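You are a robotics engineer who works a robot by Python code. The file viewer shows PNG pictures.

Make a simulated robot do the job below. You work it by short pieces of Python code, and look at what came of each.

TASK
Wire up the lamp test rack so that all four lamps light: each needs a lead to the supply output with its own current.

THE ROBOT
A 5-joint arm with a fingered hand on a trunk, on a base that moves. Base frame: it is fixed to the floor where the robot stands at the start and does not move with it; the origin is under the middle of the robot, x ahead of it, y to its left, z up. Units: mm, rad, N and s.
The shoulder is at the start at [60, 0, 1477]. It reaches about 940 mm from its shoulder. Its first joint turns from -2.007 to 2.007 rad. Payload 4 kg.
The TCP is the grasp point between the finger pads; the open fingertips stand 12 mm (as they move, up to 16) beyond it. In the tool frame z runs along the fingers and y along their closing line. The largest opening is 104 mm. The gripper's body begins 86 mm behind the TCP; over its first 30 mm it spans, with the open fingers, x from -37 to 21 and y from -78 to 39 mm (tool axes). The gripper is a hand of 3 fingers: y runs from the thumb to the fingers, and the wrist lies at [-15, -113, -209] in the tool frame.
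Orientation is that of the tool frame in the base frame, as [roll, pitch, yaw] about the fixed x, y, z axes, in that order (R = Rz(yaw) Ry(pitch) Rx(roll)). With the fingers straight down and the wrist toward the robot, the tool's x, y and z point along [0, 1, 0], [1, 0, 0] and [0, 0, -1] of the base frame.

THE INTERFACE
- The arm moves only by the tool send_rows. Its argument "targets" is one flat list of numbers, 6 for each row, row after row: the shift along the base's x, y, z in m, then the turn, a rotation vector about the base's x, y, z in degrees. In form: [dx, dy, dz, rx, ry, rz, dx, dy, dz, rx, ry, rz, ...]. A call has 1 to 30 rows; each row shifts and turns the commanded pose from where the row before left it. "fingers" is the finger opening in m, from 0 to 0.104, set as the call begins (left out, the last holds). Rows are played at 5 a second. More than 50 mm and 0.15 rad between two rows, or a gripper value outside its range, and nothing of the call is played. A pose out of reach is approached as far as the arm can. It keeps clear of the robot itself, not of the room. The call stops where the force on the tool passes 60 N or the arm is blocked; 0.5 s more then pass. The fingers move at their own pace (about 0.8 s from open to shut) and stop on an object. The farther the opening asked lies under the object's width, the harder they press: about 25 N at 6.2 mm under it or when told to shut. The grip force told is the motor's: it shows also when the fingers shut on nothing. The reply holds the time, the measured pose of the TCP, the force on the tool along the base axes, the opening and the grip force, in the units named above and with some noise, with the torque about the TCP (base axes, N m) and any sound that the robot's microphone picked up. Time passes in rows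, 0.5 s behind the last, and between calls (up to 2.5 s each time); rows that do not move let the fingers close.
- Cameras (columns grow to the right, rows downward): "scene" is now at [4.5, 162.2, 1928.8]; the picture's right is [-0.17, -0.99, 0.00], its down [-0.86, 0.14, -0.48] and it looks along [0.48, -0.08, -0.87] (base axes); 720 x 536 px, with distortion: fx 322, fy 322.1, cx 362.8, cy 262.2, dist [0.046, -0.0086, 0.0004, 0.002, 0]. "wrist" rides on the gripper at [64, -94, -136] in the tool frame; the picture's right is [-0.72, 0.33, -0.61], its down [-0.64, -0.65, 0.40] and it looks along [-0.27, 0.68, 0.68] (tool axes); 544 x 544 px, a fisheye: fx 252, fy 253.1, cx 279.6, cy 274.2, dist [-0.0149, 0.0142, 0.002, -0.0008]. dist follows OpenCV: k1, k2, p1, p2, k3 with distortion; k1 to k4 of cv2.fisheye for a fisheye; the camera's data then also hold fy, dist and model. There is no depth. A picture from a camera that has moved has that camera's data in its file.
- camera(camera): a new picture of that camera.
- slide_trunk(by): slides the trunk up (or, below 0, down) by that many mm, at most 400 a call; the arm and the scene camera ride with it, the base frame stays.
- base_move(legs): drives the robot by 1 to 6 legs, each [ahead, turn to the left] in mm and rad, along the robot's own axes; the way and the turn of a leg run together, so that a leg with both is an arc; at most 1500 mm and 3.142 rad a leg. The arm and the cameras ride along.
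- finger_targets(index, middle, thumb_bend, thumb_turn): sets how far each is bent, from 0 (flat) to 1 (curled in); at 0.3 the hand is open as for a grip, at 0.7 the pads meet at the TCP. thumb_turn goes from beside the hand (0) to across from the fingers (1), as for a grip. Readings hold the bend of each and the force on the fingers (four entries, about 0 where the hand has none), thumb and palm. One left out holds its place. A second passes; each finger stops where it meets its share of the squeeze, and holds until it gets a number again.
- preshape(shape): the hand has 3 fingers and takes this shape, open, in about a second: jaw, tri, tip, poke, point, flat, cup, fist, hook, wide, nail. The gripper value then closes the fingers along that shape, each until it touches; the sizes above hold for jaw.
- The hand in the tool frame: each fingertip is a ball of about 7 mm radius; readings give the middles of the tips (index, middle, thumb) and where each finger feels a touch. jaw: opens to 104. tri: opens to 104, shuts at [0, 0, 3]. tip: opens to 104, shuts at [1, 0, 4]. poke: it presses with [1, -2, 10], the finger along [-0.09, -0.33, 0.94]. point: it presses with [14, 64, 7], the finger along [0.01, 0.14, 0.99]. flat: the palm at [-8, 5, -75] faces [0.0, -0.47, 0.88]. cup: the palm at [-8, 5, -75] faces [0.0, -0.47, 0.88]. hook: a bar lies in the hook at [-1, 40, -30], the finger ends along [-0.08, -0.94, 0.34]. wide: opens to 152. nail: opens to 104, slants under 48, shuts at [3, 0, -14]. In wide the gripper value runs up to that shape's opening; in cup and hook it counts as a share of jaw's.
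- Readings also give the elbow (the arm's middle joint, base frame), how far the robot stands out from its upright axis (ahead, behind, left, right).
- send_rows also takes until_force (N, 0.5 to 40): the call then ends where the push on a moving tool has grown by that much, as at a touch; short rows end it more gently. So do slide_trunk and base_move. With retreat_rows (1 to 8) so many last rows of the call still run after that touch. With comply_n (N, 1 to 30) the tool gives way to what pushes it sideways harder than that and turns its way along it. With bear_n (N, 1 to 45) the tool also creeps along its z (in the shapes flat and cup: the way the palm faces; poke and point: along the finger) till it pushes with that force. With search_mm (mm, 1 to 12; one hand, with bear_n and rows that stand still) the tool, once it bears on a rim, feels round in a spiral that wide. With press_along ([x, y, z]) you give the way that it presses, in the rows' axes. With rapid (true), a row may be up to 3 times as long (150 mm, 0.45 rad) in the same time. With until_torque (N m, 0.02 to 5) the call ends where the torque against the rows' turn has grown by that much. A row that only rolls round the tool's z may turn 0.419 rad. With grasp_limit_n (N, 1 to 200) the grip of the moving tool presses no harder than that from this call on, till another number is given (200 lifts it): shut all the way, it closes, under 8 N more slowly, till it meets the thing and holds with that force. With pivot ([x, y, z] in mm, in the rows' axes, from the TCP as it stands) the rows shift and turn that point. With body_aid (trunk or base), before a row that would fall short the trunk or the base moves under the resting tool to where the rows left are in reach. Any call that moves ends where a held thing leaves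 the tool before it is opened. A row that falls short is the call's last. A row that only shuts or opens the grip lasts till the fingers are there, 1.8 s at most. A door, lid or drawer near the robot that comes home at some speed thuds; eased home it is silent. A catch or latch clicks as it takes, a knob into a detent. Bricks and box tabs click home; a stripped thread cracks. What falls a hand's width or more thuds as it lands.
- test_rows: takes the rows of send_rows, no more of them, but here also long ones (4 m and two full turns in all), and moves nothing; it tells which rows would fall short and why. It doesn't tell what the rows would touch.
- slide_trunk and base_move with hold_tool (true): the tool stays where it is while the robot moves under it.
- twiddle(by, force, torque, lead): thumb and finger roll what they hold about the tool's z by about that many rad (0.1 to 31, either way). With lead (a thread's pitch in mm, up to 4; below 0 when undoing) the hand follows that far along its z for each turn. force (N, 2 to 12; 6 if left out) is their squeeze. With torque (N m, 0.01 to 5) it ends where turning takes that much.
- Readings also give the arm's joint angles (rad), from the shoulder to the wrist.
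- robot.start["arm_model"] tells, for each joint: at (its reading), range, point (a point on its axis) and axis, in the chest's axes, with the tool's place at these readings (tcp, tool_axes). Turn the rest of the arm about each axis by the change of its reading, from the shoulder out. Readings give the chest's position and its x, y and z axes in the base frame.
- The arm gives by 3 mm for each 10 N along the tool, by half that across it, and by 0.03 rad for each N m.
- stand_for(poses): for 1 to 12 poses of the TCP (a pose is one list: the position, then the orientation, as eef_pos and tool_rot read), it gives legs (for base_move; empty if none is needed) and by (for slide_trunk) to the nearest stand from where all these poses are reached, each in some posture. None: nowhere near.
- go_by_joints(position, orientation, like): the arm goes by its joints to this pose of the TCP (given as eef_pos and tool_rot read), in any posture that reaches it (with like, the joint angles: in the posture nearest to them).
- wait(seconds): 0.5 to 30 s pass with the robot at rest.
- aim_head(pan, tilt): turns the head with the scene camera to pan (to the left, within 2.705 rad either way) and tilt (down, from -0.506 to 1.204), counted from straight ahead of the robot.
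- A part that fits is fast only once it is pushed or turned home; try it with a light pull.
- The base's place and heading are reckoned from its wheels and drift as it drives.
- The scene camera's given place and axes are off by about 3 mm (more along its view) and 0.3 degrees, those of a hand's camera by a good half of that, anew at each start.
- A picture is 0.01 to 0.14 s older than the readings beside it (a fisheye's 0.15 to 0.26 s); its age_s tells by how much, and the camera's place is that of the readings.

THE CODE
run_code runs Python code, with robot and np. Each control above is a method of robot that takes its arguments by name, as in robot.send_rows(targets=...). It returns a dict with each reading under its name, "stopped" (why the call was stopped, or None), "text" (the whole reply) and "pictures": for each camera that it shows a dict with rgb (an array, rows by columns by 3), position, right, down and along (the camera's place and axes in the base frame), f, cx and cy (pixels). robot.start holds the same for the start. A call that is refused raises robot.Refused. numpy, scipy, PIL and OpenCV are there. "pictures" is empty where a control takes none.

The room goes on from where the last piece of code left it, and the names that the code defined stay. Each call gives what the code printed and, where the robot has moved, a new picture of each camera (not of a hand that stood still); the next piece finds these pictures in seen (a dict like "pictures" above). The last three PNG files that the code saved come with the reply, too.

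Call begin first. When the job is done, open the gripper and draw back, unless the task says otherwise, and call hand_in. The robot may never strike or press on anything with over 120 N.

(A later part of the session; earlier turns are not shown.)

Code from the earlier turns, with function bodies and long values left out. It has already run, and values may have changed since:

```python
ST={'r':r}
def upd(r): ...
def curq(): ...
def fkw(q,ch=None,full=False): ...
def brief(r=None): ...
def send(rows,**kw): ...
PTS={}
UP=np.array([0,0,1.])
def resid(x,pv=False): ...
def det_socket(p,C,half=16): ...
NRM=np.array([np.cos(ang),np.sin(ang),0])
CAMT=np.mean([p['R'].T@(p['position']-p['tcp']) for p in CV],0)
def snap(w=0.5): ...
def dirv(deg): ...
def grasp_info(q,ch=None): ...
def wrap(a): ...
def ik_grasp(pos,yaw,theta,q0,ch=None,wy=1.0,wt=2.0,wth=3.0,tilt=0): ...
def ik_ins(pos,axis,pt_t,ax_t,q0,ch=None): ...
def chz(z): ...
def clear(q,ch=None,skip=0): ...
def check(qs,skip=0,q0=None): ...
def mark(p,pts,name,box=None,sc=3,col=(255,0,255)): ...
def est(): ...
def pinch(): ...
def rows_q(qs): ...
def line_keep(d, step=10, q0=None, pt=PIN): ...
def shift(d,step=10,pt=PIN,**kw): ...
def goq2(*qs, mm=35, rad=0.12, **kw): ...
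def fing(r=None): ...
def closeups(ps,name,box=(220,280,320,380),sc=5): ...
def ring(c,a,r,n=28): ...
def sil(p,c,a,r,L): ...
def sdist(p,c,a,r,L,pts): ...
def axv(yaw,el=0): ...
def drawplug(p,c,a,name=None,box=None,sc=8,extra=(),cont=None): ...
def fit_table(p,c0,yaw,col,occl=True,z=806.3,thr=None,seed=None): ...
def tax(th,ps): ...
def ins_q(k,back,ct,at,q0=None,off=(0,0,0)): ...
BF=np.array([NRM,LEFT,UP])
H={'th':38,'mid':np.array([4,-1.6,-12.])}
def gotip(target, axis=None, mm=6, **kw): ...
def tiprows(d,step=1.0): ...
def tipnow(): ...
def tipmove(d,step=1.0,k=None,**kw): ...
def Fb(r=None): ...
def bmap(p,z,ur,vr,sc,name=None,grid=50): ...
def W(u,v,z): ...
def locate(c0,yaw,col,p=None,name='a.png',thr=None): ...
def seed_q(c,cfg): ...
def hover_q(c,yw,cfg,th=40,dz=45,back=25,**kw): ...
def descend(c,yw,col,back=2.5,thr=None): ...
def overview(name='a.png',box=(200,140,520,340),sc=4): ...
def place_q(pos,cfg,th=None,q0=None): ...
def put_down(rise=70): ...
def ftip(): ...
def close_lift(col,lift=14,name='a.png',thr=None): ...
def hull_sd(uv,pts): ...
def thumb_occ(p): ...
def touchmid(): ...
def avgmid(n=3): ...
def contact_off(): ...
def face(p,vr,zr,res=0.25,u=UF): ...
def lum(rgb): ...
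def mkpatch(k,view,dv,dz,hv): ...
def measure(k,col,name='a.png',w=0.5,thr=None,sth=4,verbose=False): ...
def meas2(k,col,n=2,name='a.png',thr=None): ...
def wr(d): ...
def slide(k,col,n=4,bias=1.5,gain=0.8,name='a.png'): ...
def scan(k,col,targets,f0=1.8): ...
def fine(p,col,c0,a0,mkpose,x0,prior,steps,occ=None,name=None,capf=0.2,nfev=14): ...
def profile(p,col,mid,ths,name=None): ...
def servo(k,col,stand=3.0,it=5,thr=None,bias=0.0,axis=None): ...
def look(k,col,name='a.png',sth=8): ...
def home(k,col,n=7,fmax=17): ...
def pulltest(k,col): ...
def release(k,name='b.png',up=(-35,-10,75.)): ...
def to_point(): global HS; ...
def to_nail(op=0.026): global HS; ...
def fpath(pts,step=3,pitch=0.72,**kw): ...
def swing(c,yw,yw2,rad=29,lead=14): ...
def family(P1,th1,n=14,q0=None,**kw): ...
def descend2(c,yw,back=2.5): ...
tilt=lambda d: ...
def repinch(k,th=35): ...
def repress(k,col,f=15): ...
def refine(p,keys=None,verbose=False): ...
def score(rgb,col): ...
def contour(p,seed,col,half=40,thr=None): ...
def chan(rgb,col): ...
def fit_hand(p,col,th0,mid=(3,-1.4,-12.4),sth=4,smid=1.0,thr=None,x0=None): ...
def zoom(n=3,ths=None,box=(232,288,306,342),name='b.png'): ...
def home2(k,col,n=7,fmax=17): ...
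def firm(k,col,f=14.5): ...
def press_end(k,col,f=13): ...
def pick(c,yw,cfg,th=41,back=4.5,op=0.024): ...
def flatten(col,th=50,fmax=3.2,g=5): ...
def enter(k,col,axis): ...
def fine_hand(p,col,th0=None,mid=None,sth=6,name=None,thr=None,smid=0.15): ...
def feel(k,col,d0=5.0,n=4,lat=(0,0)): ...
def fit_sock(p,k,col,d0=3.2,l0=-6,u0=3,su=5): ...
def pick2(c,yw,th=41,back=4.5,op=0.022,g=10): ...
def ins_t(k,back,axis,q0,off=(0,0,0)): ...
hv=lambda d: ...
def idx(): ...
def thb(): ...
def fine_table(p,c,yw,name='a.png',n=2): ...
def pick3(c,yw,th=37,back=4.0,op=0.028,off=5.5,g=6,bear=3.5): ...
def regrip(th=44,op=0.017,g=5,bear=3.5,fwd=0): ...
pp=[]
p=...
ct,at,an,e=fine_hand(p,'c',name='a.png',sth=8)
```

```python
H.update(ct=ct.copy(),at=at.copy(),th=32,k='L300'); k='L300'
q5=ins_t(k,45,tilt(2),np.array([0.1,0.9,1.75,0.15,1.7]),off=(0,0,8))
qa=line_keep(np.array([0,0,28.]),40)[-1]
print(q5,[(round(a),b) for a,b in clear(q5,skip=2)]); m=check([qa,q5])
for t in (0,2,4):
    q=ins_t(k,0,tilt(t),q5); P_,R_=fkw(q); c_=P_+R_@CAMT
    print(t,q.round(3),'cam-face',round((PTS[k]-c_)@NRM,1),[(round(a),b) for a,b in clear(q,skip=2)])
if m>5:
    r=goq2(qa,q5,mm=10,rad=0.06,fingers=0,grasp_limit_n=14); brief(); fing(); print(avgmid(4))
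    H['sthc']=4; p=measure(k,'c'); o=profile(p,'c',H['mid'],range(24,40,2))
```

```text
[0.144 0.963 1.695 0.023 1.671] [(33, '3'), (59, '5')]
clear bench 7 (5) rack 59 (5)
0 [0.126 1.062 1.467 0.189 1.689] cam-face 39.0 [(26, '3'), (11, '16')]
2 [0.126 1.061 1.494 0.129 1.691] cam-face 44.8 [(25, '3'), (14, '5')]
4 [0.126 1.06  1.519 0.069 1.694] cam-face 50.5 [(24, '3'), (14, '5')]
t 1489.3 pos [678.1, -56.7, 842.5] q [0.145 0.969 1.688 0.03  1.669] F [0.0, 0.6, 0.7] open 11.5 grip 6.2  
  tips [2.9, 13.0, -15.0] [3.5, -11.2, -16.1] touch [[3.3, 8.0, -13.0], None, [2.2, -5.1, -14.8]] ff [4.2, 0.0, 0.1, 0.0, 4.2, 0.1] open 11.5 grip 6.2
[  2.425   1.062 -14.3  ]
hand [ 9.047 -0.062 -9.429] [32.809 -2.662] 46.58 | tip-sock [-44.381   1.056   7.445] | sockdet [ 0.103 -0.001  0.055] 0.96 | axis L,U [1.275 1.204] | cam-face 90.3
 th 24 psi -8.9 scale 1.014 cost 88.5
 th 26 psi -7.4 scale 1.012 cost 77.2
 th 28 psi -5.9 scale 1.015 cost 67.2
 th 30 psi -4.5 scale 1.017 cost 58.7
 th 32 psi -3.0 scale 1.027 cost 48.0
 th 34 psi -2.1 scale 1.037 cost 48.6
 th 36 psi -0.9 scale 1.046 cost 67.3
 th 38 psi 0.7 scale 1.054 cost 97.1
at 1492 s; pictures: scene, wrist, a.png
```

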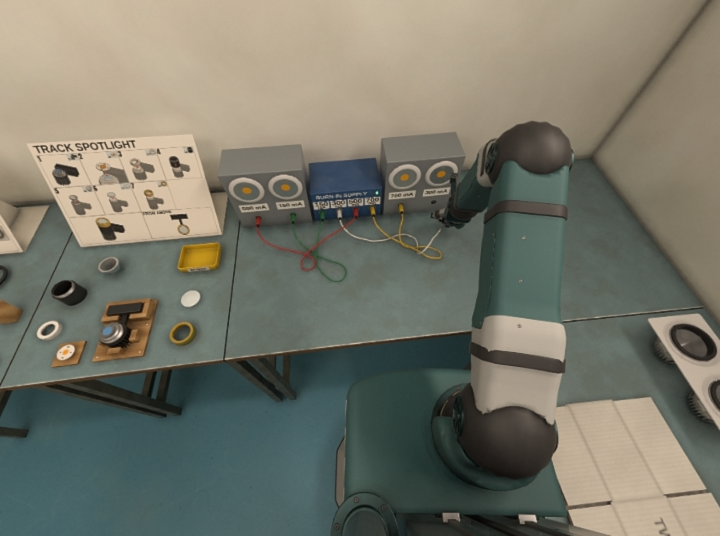

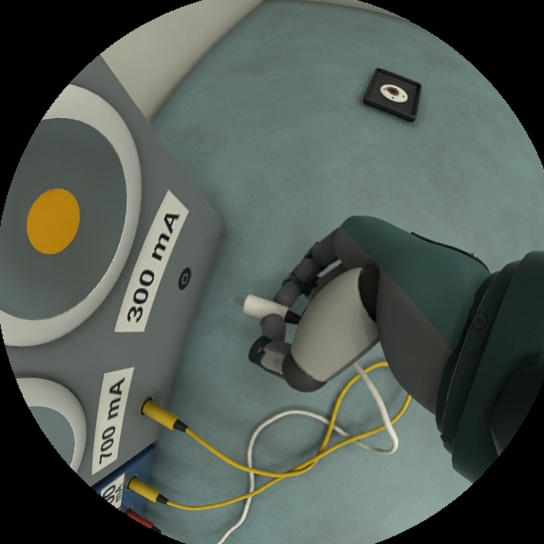

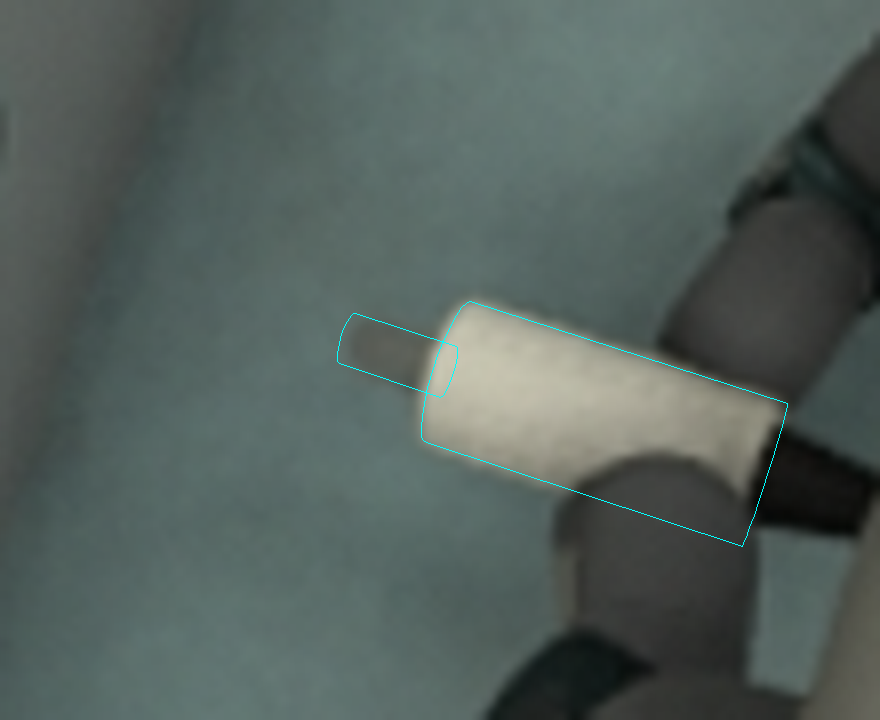

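```python
upd(robot.send_rows(targets=[0]*6*3,fingers=0,grasp_limit_n=22)); fing()
H['th']=32; H['lock']=32; H['sthc']=0.3
print(avgmid(3)); p=measure(k,'c',name=None)
r=gotip(H['sock']-NRM*14,axis=tilt(1.0),mm=8,until_force=5); brief()
print(avgmid(4))
p=measure(k,'c'); out=profile(p,'c',H['mid'],range(26,39,2))
```

```text
tips [3.5, 13.4, -13.5] [3.4, -9.4, -16.4] touch [[2.8, 7.8, -13.2], None, [2.4, -5.3, -13.1]] ff [7.1, 0.1, 0.0, 0.1, 7.1, 0.0] open 10.7 grip 9.4
[  2.183   1.567 -13.45 ]
hand [ 8.943  0.247 -8.651] [32.227 -4.578] 46.42 | tip-sock [-44.079   1.712   7.309] | sockdet [ 0.103 -0.001  0.055] 0.96 | axis L,U [2.512 2.778] | cam-face 90.3
clear [(25, '3'), (26, '16')]
t 1496.2 pos [706.2, -51.4, 834.8] q [0.129 1.033 1.539 0.152 1.731] F [0.0, 0.7, -0.2] open 10.7 grip 10.0  
[  2.462   1.538 -13.375]
hand [ 8.865  0.18  -8.735] [32.085 -4.286] 42.99 | tip-sock [-16.11    1.713  -0.208] | sockdet [ 0.079 -0.246  0.023] 0.92 | axis L,U [-0.345  0.956] | cam-face 57.2
 th 26 psi -8.8 scale 1.023 cost 58.6
 th 28 psi -7.4 scale 1.021 cost 53.4
 th 30 psi -5.8 scale 1.026 cost 48.0
 th 32 psi -4.2 scale 1.037 cost 42.1
 th 34 psi -3.0 scale 1.046 cost 41.1
 th 36 psi -1.6 scale 1.053 cost 49.0
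 th 38 psi 0.3 scale 1.061 cost 63.7
at 1499 s; pictures: scene, wrist, a.png
```

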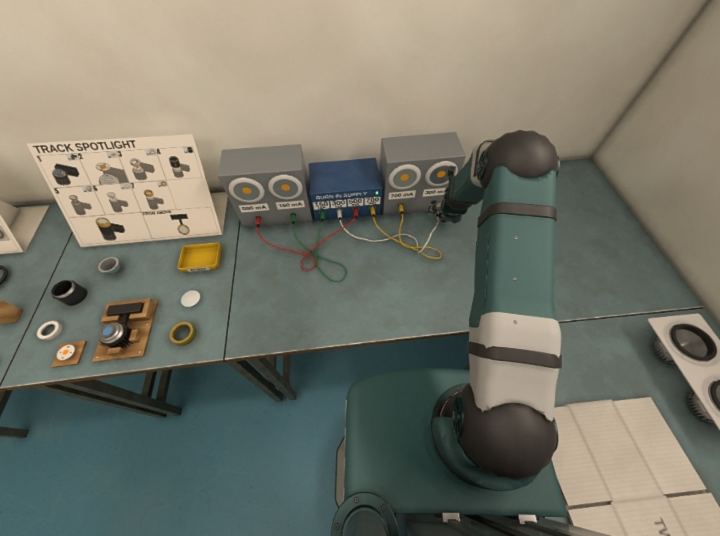

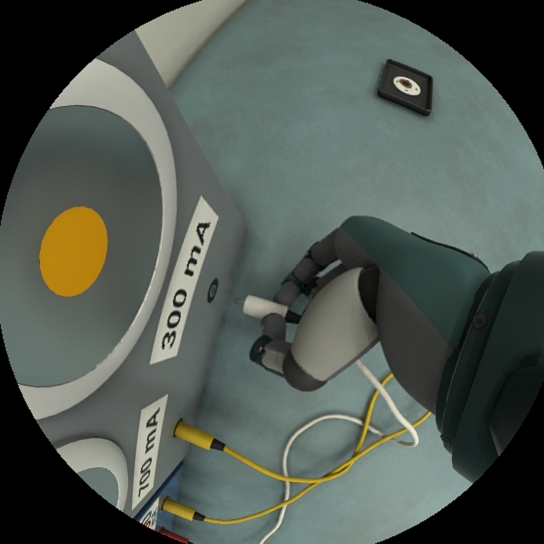

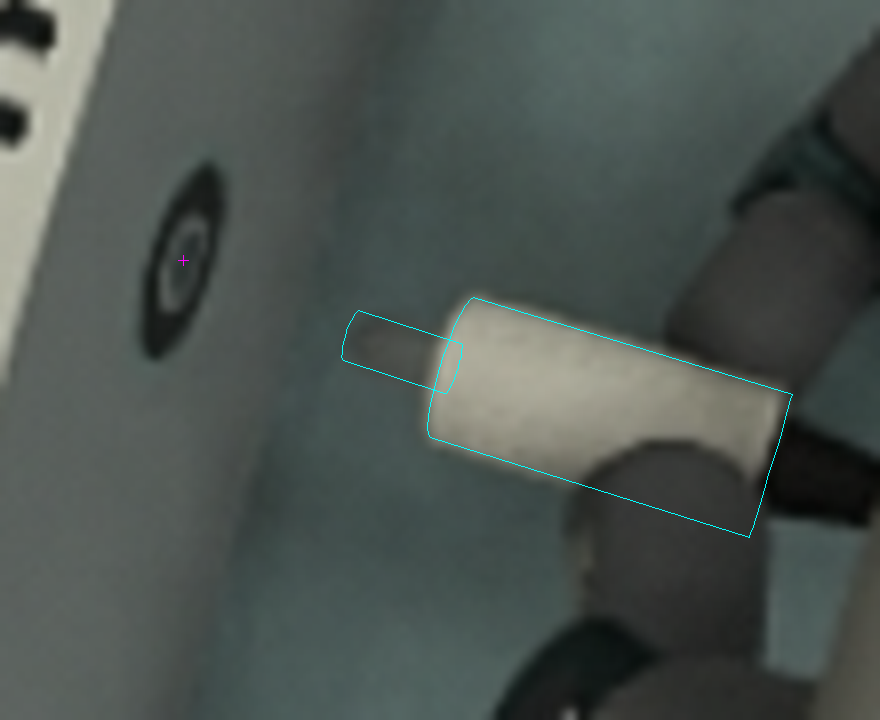

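```python
H['mid']=np.array([2.4,1.5,-13.6])
ok=servo(k,'c',stand=3.0,axis=tilt(1.0)); print(ok); fing(); print(Fb())
```

```text
hand [ 9.04   0.121 -8.841] [32.098 -4.632] 36.69 | tip-sock [-16.021   1.511   0.041] | sockdet [0.078 0.004 0.027] 0.92 | axis L,U [-0.061  1.155] | cam-face 57.2
hand [ 8.944  0.103 -8.86 ] [32.083 -4.432] 37.9 | tip-sock [-16.112   1.487  -0.016] | sockdet [0.078 0.004 0.027] 0.92 | axis L,U [-0.23   1.045] | cam-face 57.2
   w 1.50 ray 0.03 ang 0.1 scale 1.038
clear [(24, '3'), (15, '16')]
hand [ 8.98   0.156 -8.982] [32.048 -5.104] 38.08 | tip-sock [-2.608 -0.743  0.674] | sockdet [ 0.064 -0.242  0.009] 0.9 | axis L,U [0.302 1.41 ] | cam-face 43.5
hand [ 8.898  0.127 -8.912] [32.113 -4.485] 43.58 | tip-sock [-2.671 -1.118  0.482] | sockdet [0.062 0.008 0.017] 0.9 | axis L,U [-0.155  0.98 ] | cam-face 43.5
   w -0.91 ray -0.61 ang 0.2 scale 1.032
clear [(25, '3'), (14, '16')]
hand [ 8.995  0.05  -8.803] [32.188 -4.685] 45.87 | tip-sock [-2.332  0.356  0.308] | sockdet [ 0.063 -0.243  0.01 ] 0.9 | axis L,U [0.069 1.083] | cam-face 43.4
hand [ 8.922  0.055 -8.873] [32.068 -4.732] 39.09 | tip-sock [-2.423  0.335  0.394] | sockdet [ 0.063 -0.243  0.01 ] 0.9 | axis L,U [0.033 1.207] | cam-face 43.4
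   w 0.36 ray -0.34 ang 0.2 scale 1.031
aligned
True
  tips [2.9, 11.7, -14.4] [3.4, -9.4, -16.4] touch [[3.1, 8.4, -13.6], None, [1.9, -4.7, -14.3]] ff [6.9, 0.0, 0.1, 0.0, 6.8, 0.0] open 10.6 grip 9.7
[ 0.065  0.123 -0.11 ]
at 1503 s; pictures: scene, wrist, a.png
```

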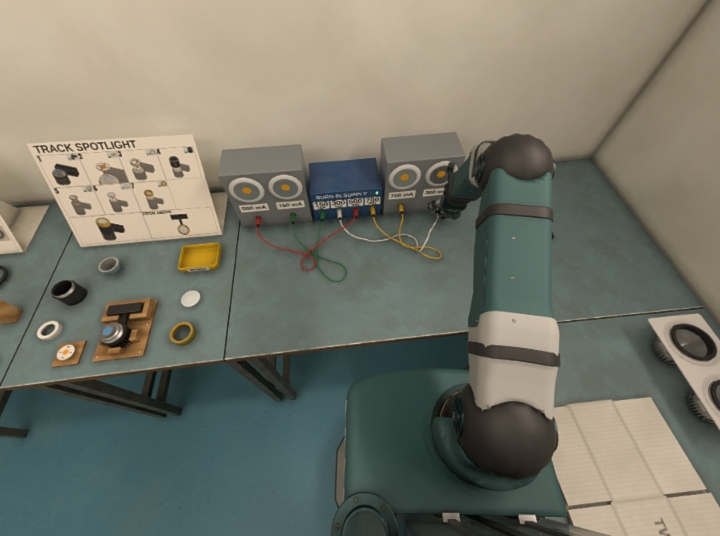

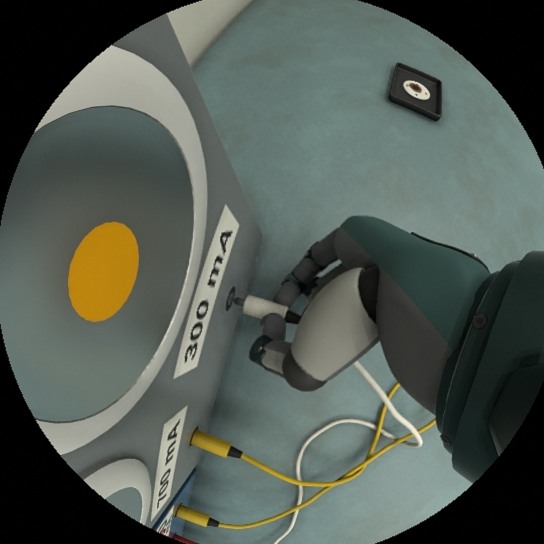

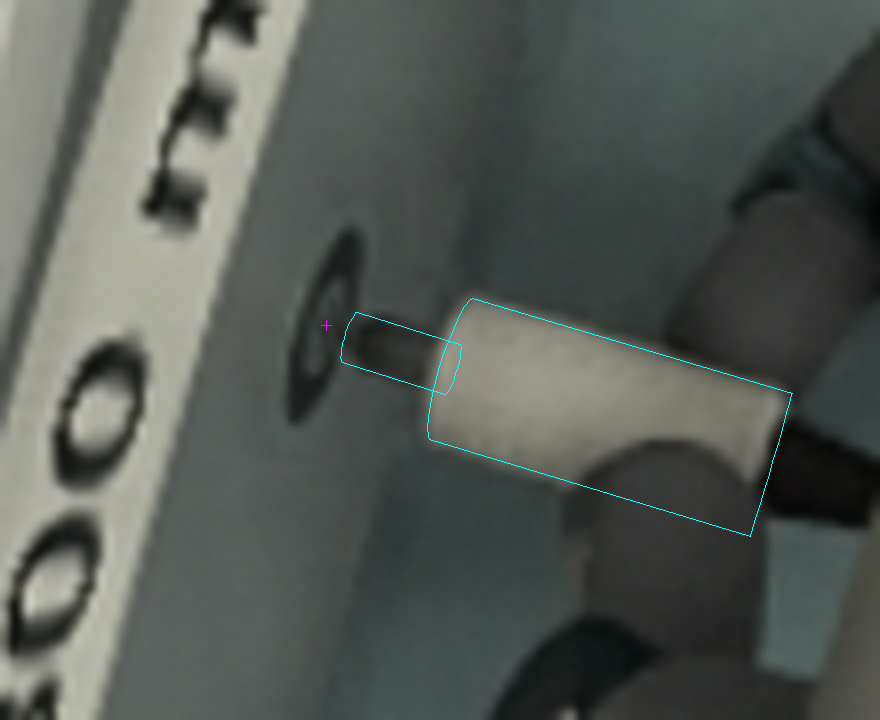

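```python
ps=[]
print(feel(k,'c',d0=4.3,n=2,lat=(-0.2,-0.6)))
```

```text
moved; F(N,L,U) [-0.449  0.457 -0.4  ] tip [-0.168 -1.848 -1.058] open 10.8 grip 13.3 stopped in row 7: the force on the tool changed by as much as was asked; the commanded pose now lies on the row's line, as far along as the tool got []
  look: tip [-0.483 -1.342 -0.808] ctr [-23.305  -1.019  -1.019] axis [-0.8  0.5] hand [ 8.5  0.  -8.9] [32.1 -3.7] F [-0.826 -0.001  0.09 ] cam 41.2
  tips [2.4, 12.1, -14.8] [3.4, -9.4, -16.4] touch [[3.3, 7.7, -12.5], None, [2.6, -5.1, -13.6]] ff [7.8, 0.0, 0.0, 0.1, 7.5, 0.0] open 10.8 grip 10.1
moved; F(N,L,U) [-3.074 -0.436  0.1  ] tip [-0.069 -2.402  0.29 ] open 10.2 grip 20.0  []
  look: tip [-0.402 -1.404  0.199] ctr [-23.224  -1.284  -0.171] axis [-0.3  0.9] hand [ 8.4 -0.  -9.1] [32.1 -4.4] F [-2.464 -0.137  0.07 ] cam 40.8
  tips [2.4, 12.1, -14.8] [3.4, -9.4, -16.4] touch [[3.6, 8.0, -11.1], None, [3.8, -5.4, -12.0]] ff [17.1, 0.1, 0.0, 0.0, 16.8, 0.1] open 10.2 grip 22.2
moved; F(N,L,U) [-5.012  0.199 -0.8  ] tip [ 0.354 -2.481  0.173] open 10.2 grip 22.1  []
  look: tip [-0.302 -1.404  0.012] ctr [-23.122  -1.396  -0.427] axis [-0.   1.1] hand [ 8.4  0.  -9.1] [32.1 -4.7] F [-5.487 -0.237 -0.01 ] cam 40.6
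  tips [2.4, 12.1, -14.8] [3.4, -9.4, -16.4] touch [[4.4, 8.5, -10.8], None, [3.8, -5.0, -12.7]] ff [17.6, 0.1, 0.1, 0.0, 16.9, 0.1] open 10.2 grip 22.5
unsure
at 1509 s; pictures: scene, wrist, a.png
```

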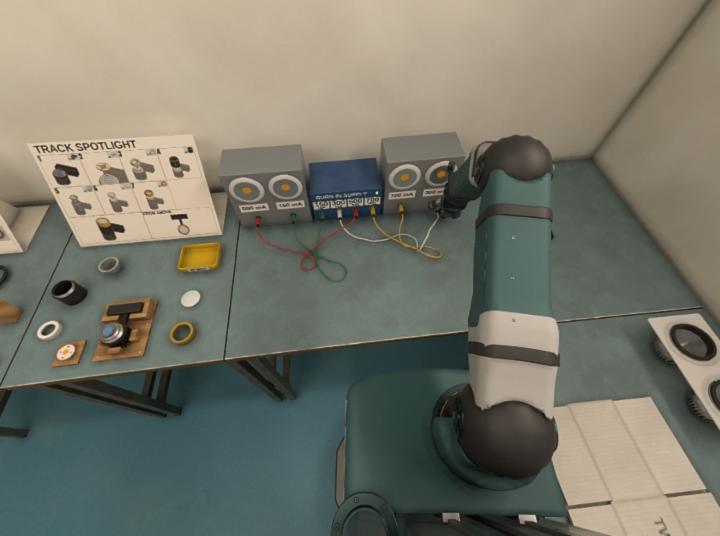

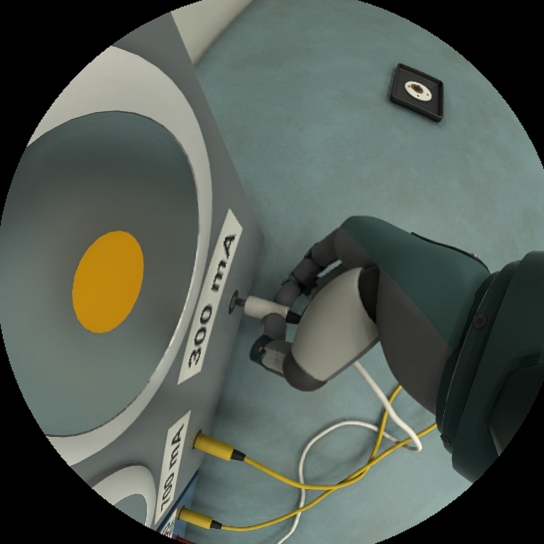

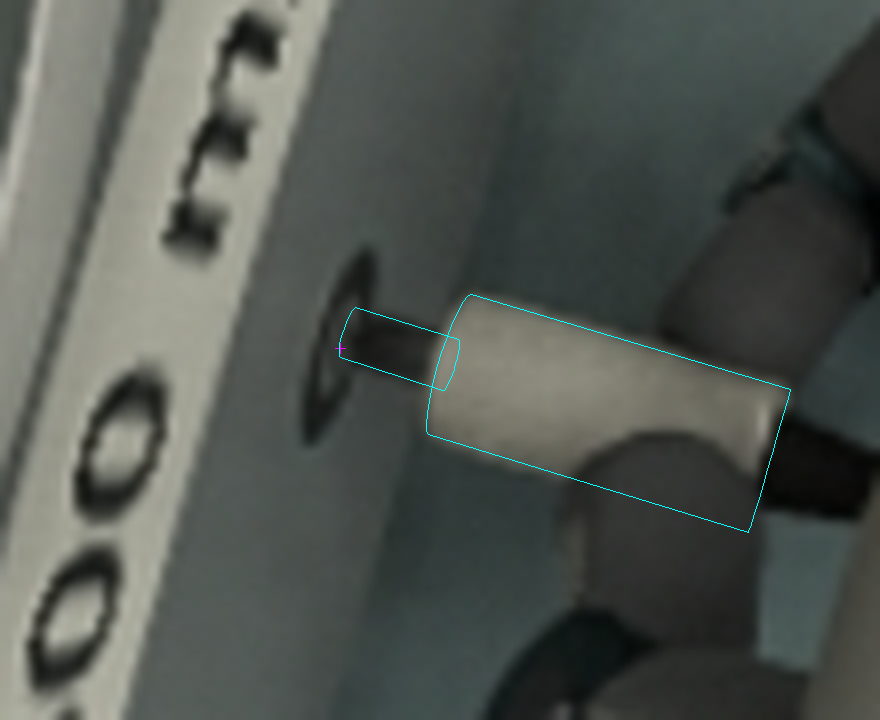

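```python
tipmove([-3.6,0.0,0],0.9,grasp_limit_n=16,fingers=0); tipmove([0,1.4,0],0.7); print(avgmid(4)); fing()
p=measure(k,'c'); out=profile(p,'c',H['mid'],range(26,39,2))
```

```text
moved; F(N,L,U) [-0.199  0.024  0.   ] tip [-0.556 -1.735  0.008] open 10.2 grip 7.1  []
moved; F(N,L,U) [-2.24 -1.04 -0.1 ] tip [-0.412 -0.961  0.255] open 10.2 grip 10.6  []
[  2.85    1.188 -13.413]
  tips [2.4, 11.9, -15.0] [3.0, -10.7, -14.7] touch [[2.8, 7.1, -13.8], None, [1.6, -5.0, -14.6]] ff [5.0, 0.0, 0.0, 0.0, 4.7, 0.1] open 10.1 grip 6.6
hand [ 8.389 -0.409 -8.886] [31.953 -2.349] 43.85 | tip-sock [-0.501  0.504  0.069] | sockdet [ 0.06  -0.244  0.009] 0.82 | axis L,U [-1.941 -0.129] | cam-face 41.1
 th 26 psi -6.5 scale 1.008 cost 53.9
 th 28 psi -5.1 scale 1.008 cost 49.3
 th 30 psi -3.6 scale 1.012 cost 45.2
 th 32 psi -2.5 scale 1.023 cost 41.5
 th 34 psi -2.2 scale 1.032 cost 50.7
 th 36 psi -1.3 scale 1.039 cost 73.6
 th 38 psi 0.5 scale 1.044 cost 103.5
at 1513 s; pictures: scene, wrist, a.png
```

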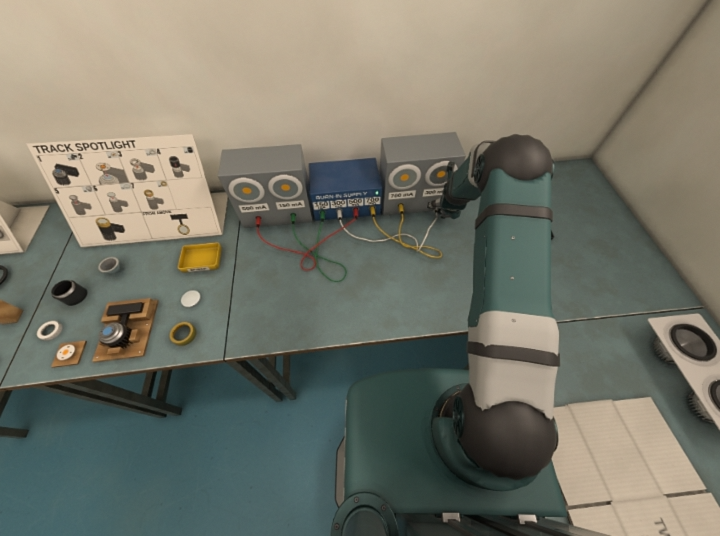

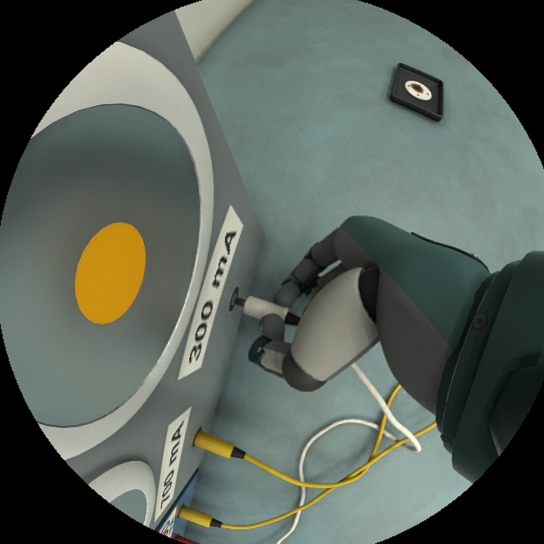

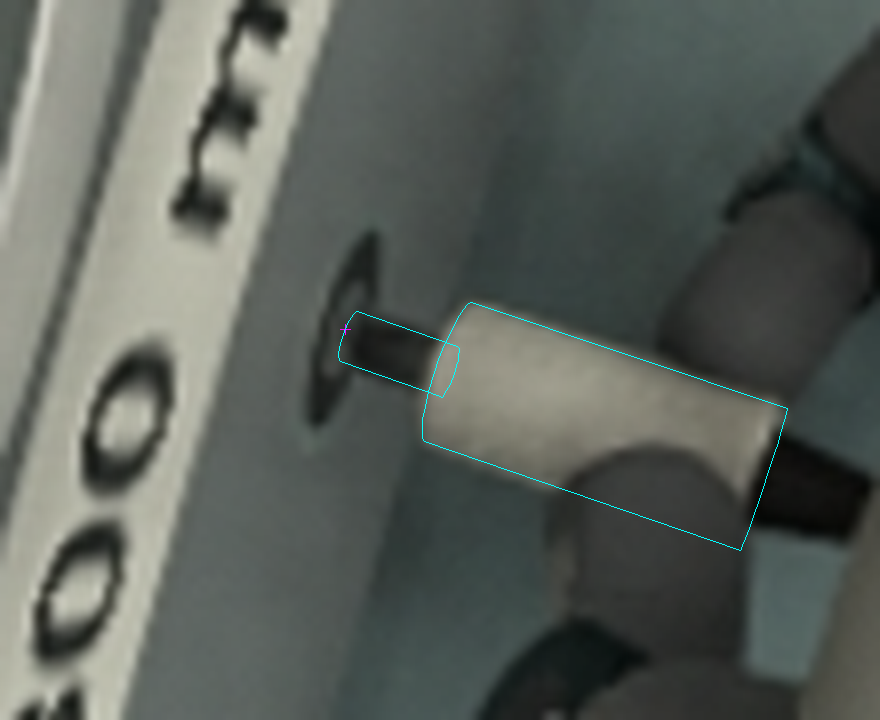

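```python
print(Fb())
tipmove([-2.2,0,0],0.7); look(k,'c',name=None)
def aim(k,col,L,U,N=-1.6,it=4,tol=0.35):
    for i in range(it):
        e=BF@(H['tip']-PTS[k]); d=np.array([N-e[0],L-e[1],U-e[2]])
        if abs(d[1])<tol and abs(d[2])<tol+0.15: break
        d[0]=np.clip(d[0],-1,0.3); send(tiprows(d*0.8,0.6)); look(k,col,name=None)
aim(k,'c',-0.1,-1.3)
def probe(k,col,n=4,st=0.9):
    for i in range(n):
        F=Fb(); send(tiprows([st,np.clip(F[1]*0.3,-0.5,0.5),np.clip(F[2]*0.3,-0.5,0.5)],0.45)); look(k,col)
        e=BF@(H['tip']-PTS[k]); F=Fb()
        if e[0]>1.8: return 'in'
        if F[0]<-2.6: return 'blocked'
    return 'unsure'
print(probe(k,'c',5))
```

```text
[-1.665 -0.364  0.25 ]
moved; F(N,L,U) [0.433 0.25  0.9  ] tip [-1.908 -1.383 -1.581] open 10.1 grip 7.1  []
  look: tip [-2.006  0.07  -0.693] ctr [-24.826   0.472  -0.874] axis [-1.   0.5] hand [ 8.7 -0.6 -8.7] [32.1 -3.4] F [-0.024  0.134 -0.34 ] cam 43.1
  look: tip [-2.087  0.022 -0.769] ctr [-24.907   0.498  -0.893] axis [-1.2  0.3] hand [ 8.6 -0.6 -8.7] [32.1 -3.2] F [0.162 0.091 0.15 ] cam 43.1
  look: tip [-2.609  2.123 -0.17 ] ctr [-25.423   1.818  -0.799] axis [0.8 1.6] hand [ 8.8 -0.8 -8.6] [32.2 -5.5] F [-0.163  0.151 -0.09 ] cam 43.8
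  look: tip [-2.372 -0.849 -0.563] ctr [-25.184  -1.222  -1.242] axis [0.9 1.7] hand [ 8.8 -0.8 -8.7] [32.2 -5.8] F [0.168 0.06  0.11 ] cam 43.5
  look: tip [-2.101  0.261 -1.776] ctr [-24.914  -0.109  -2.443] axis [0.9 1.7] hand [ 8.9 -0.8 -8.6] [32.2 -5.8] F [ 0.129  0.236 -0.51 ] cam 43.2
  look: tip [-0.45   0.148 -1.176] ctr [-23.259  -0.292  -1.912] axis [1.1 1.8] hand [ 8.8 -0.7 -8.8] [32.2 -6. ] F [-0.026  0.033  0.11 ] cam 41.5
  look: tip [-0.512  0.019 -1.358] ctr [-23.329  -0.189  -1.955] axis [0.5 1.5] hand [ 8.7 -0.8 -8.7] [32.1 -5.3] F [-0.284 -0.187  0.01 ] cam 41.5
  look: tip [-0.377  0.182 -0.572] ctr [-23.161  -0.628  -1.664] axis [2.  2.7] hand [ 8.5 -0.6 -9.1] [32.1 -7.3] F [-2.523  0.626 -0.14 ] cam 41.0
  look: tip [-0.274  0.273 -0.507] ctr [-23.053  -0.614  -1.648] axis [2.2 2.9] hand [ 8.6 -0.5 -9.2] [32.1 -7.5] F [-2.998  0.451  0.26 ] cam 40.9
blocked
at 1525 s; pictures: scene, wrist, a.png
```

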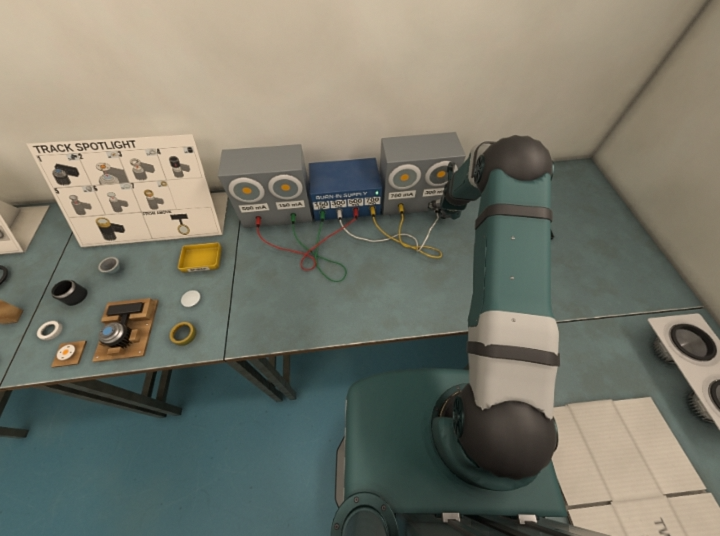

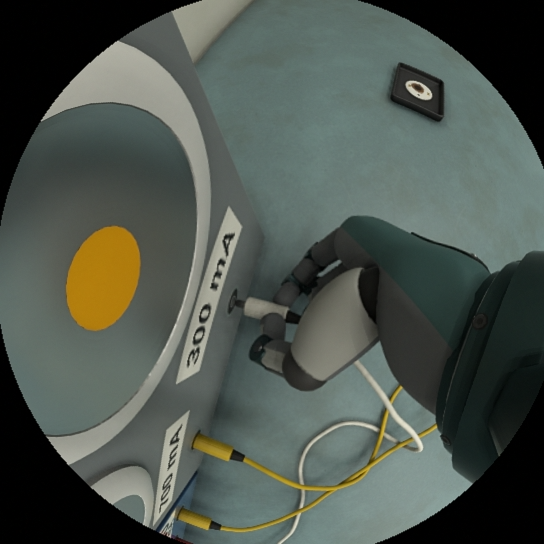

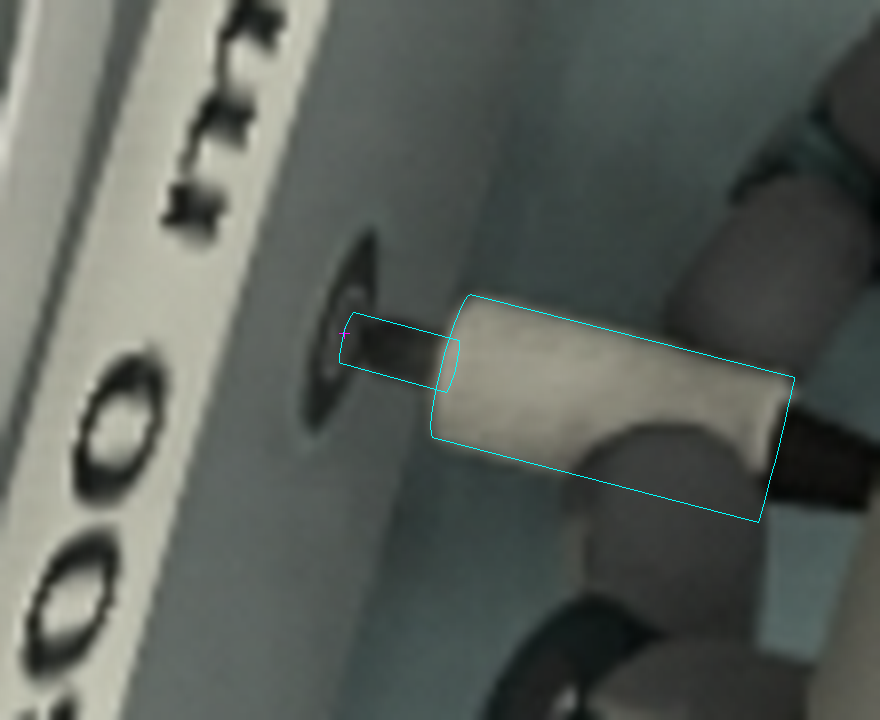

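```python
tipmove([-3.0,0,0],0.75); look(k,'c',name=None)
aim(k,'c',0.0,2.3,N=-2.0,tol=0.45)
print(probe(k,'c',5)); fing()
```

```text
moved; F(N,L,U) [-0.417 -0.957 -0.3  ] tip [-1.178 -1.338 -3.534] open 9.8 grip 7.1  []
  look: tip [-1.651 -0.135 -2.508] ctr [-24.473  -0.151  -2.898] axis [0. 1.] hand [ 8.7 -0.5 -8.8] [32.2 -4.6] F [-0.154 -0.193  0.12 ] cam 42.5
  look: tip [-1.041 -0.163 -0.001] ctr [-23.864  -0.085  -0.351] axis [-0.2  0.9] hand [ 8.7 -0.5 -8.8] [32.2 -4.4] F [ 0.068  0.143 -0.26 ] cam 41.9
  look: tip [-1.882 -1.85   2.972] ctr [-24.702  -1.839   2.537] axis [-0.   1.1] hand [ 8.8 -0.5 -8.8] [32.2 -4.6] F [ 0.022  0.017 -0.37 ] cam 42.9
  look: tip [-2.356  1.732  3.748] ctr [-25.175   1.619   3.253] axis [0.3 1.2] hand [ 8.5 -0.9 -8.7] [32.2 -4.9] F [-0.103  0.315  0.03 ] cam 43.2
  look: tip [-2.378  0.557  1.917] ctr [-25.195   0.385   1.366] axis [0.4 1.4] hand [ 8.5 -0.9 -8.7] [32.2 -5.2] F [0.052 0.437 0.04 ] cam 43.2
  look: tip [-2.207  0.693  2.094] ctr [-25.02    0.354   1.44 ] axis [0.9 1.6] hand [ 8.7 -0.9 -8.7] [32.2 -5.7] F [ 0.054 -0.057 -0.1  ] cam 43.2
  look: tip [-0.016  0.473  2.463] ctr [-22.834   0.329   1.924] axis [0.4 1.4] hand [ 8.6 -0.9 -8.7] [32.1 -5.1] F [-0.385  0.147  0.03 ] cam 41.0
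  look: tip [0.726 0.148 2.352] ctr [-22.095   0.203   1.929] axis [-0.1  1.1] hand [ 8.5 -0.9 -8.7] [32.1 -4.5] F [-0.245  0.14   0.14 ] cam 40.1
  look: tip [ 0.825 -0.099  1.86 ] ctr [-21.991   0.532   1.787] axis [-1.6  0.2] hand [ 8.4 -0.4 -8.9] [31.9 -2.8] F [-2.164 -0.072  0.33 ] cam 39.9
  look: tip [ 1.301 -0.     0.272] ctr [-21.51    0.801   0.295] axis [-2.  -0.1] hand [ 8.4 -0.1 -9.2] [31.9 -2.3] F [-3.316  0.147  0.49 ] cam 39.4
blocked
  tips [4.4, 12.0, -14.0] [3.2, -9.6, -14.4] touch [[4.2, 8.1, -10.9], None, [4.2, -6.0, -10.9]] ff [12.3, 0.0, 0.0, 0.0, 12.6, 0.1] open 9.5 grip 16.2
at 1540 s; pictures: scene, wrist, a.png
```

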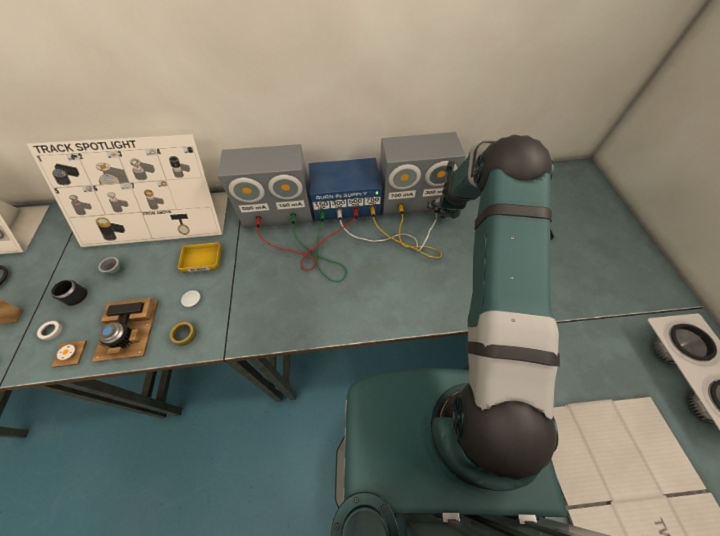

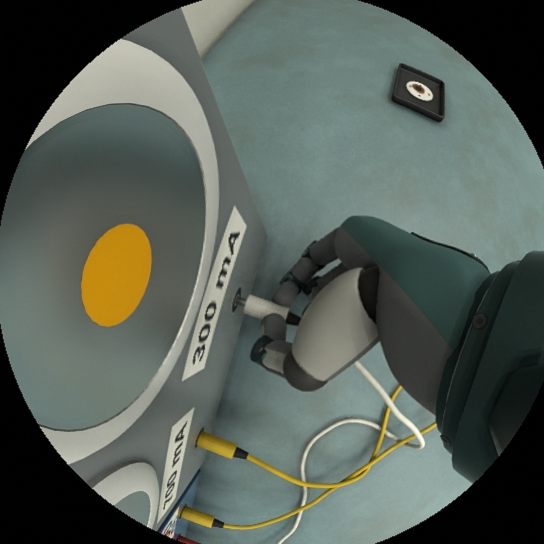

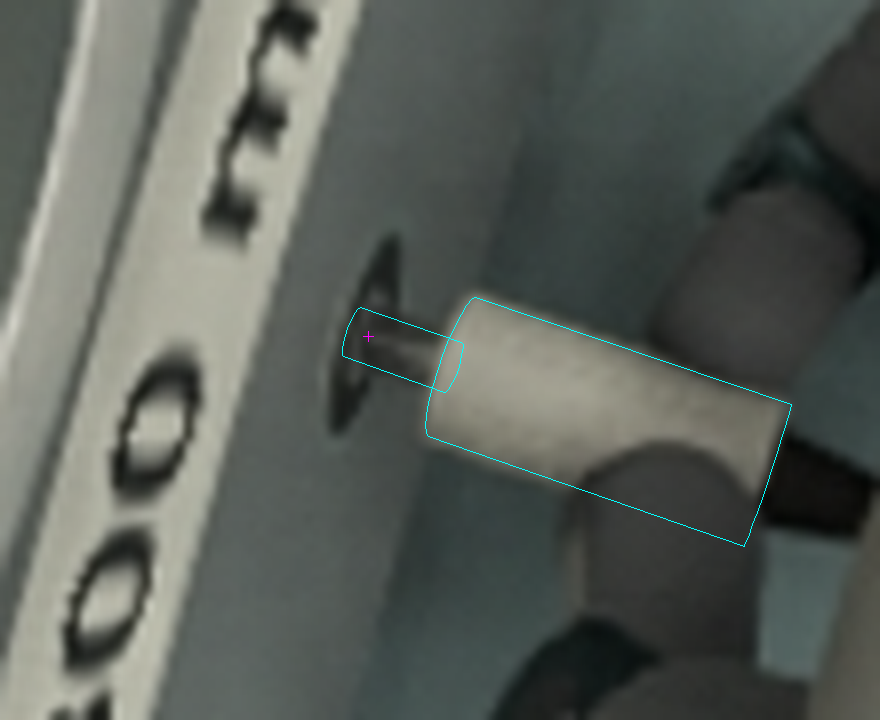

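```python
for i in range(3):
    F=Fb(); e=BF@(H['c']-PTS[k])
    tipmove([1.4,np.clip(F[1]*0.3-0.3*e[1],-0.5,0.5),np.clip(F[2]*0.3,-0.5,0.5)],0.47); look(k,'c'); fing()
    if (BF@(H['tip']-PTS[k]))[0]>3.2 or Fb()[0]<-7.5: break
```

```text
moved; F(N,L,U) [-3.713  0.95   0.   ] tip [ 2.385 -1.445  0.762] open 9.4 grip 16.1  []
  look: tip [ 1.939 -0.328  0.886] ctr [-20.88    0.175   0.714] axis [-1.3  0.4] hand [ 8.3 -0.3 -9.1] [32.  -3.2] F [-3.621  1.211  0.22 ] cam 38.7
  tips [4.4, 12.0, -14.0] [2.3, -10.7, -15.2] touch [[3.2, 8.3, -11.6], None, [4.3, -4.7, -11.3]] ff [12.6, 0.0, 0.0, 0.1, 13.3, 0.1] open 9.4 grip 15.5
moved; F(N,L,U) [-6.195  1.248 -0.6  ] tip [ 3.118 -1.281 -0.769] open 9.4 grip 16.3  []
  look: tip [ 2.873 -0.099  0.698] ctr [-19.943   0.534   0.638] axis [-1.6  0.2] hand [ 8.3 -0.3 -9.1] [31.9 -2.8] F [-6.258  0.561  0.44 ] cam 37.6
  tips [4.4, 12.0, -14.0] [2.7, -9.3, -15.0] touch [[2.8, 7.6, -11.3], None, [4.1, -5.0, -10.7]] ff [12.6, 0.0, 0.0, 0.0, 13.0, 0.0] open 9.4 grip 16.3
moved; F(N,L,U) [-6.132  0.938 -0.6  ] tip [4.352 0.035 0.611] open 9.5 grip 16.0  []
  look: tip [ 3.464 -0.133  0.678] ctr [-19.346   0.688   0.733] axis [-2.1 -0.1] hand [ 7.9 -0.1 -9.4] [31.9 -2.2] F [-6.968  0.767  0.37 ] cam 36.5
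  tips [4.4, 12.0, -14.0] [2.7, -9.3, -15.0] touch [[4.3, 6.2, -11.8], None, [3.7, -4.6, -11.1]] ff [12.3, 0.1, 0.0, 0.1, 12.7, 0.1] open 9.5 grip 15.9
at 1545 s; pictures: scene, wrist, a.png
```

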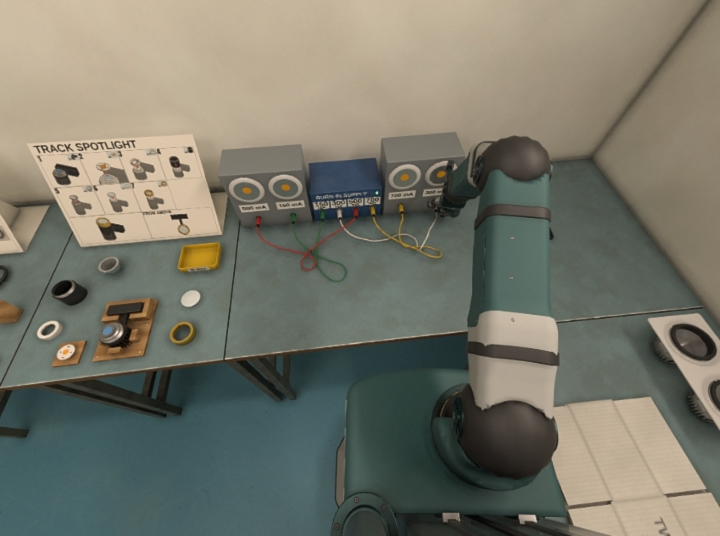

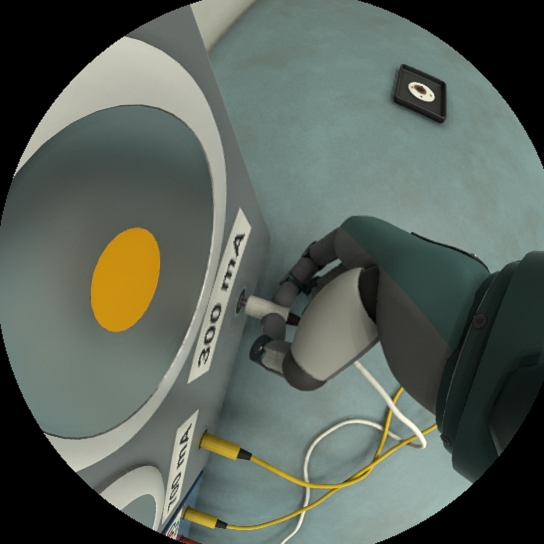

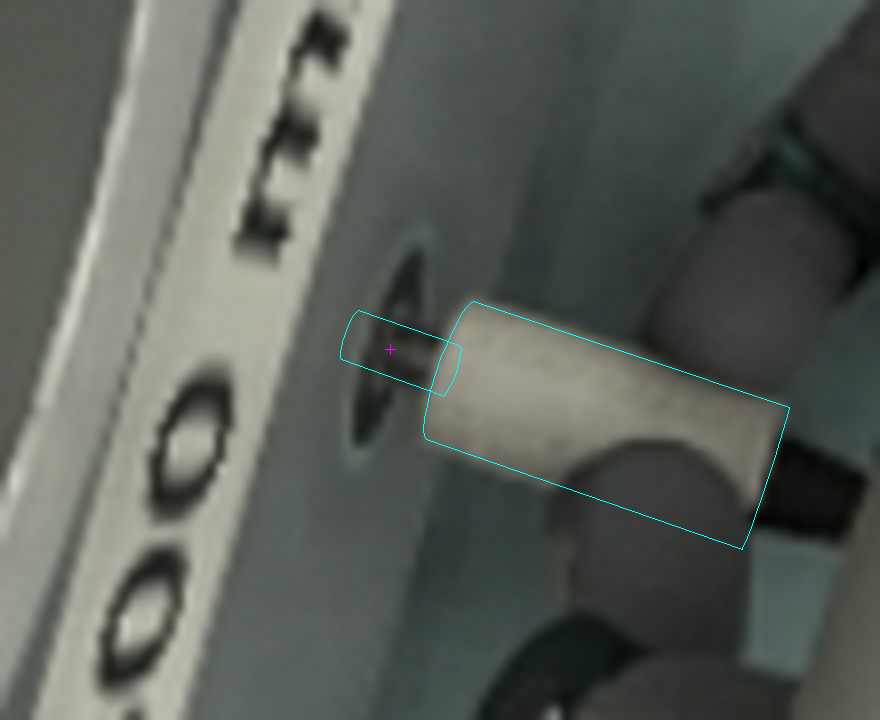

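```python
upd(robot.send_rows(targets=[0]*6,fingers=0,grasp_limit_n=19))
print(home2(k,'c',fmax=15)); fing()
```

```text
moved; F(N,L,U) [-8.816  2.067  1.8  ] tip [4.395 0.098 0.417] open 9.4 grip 19.1  []
  look: tip [ 3.981 -0.062  0.562] ctr [-18.818   1.012   0.752] axis [-2.7 -0.5] hand [ 7.3 -0.  -9.8] [31.9 -1.4] F [-9.37   1.982  1.5  ] cam 35.5
moved; F(N,L,U) [-10.774   1.698   1.1  ] tip [ 6.301 -0.507  0.668] open 9.5 grip 19.1  []
  look: tip [ 4.533 -0.026  0.796] ctr [-18.274   0.893   0.884] axis [-2.3 -0.2] hand [  7.  -0. -10.] [31.9 -1.9] F [-11.267   2.039   1.31 ] cam 34.6
moved; F(N,L,U) [-8.717  2.055  2.1  ] tip [ 9.828 -0.744  0.974] open 9.5 grip 19.1  ['heard: snap']
  look: tip [ 8.891 -0.198  0.81 ] ctr [-13.924   0.477   0.7  ] axis [-1.7  0.3] hand [ 7.2 -0.2 -9.7] [31.9 -2.6] F [-8.575  2.984  1.79 ] cam 31.0
['heard: snap']
  tips [2.1, 12.0, -13.0] [2.7, -11.0, -16.6] touch [[1.8, 6.8, -12.0], None, [3.6, -4.9, -11.2]] ff [14.9, 0.0, 0.0, 0.1, 18.2, 0.1] open 9.5 grip 19.4
at 1549 s; pictures: scene, wrist, a.png
```

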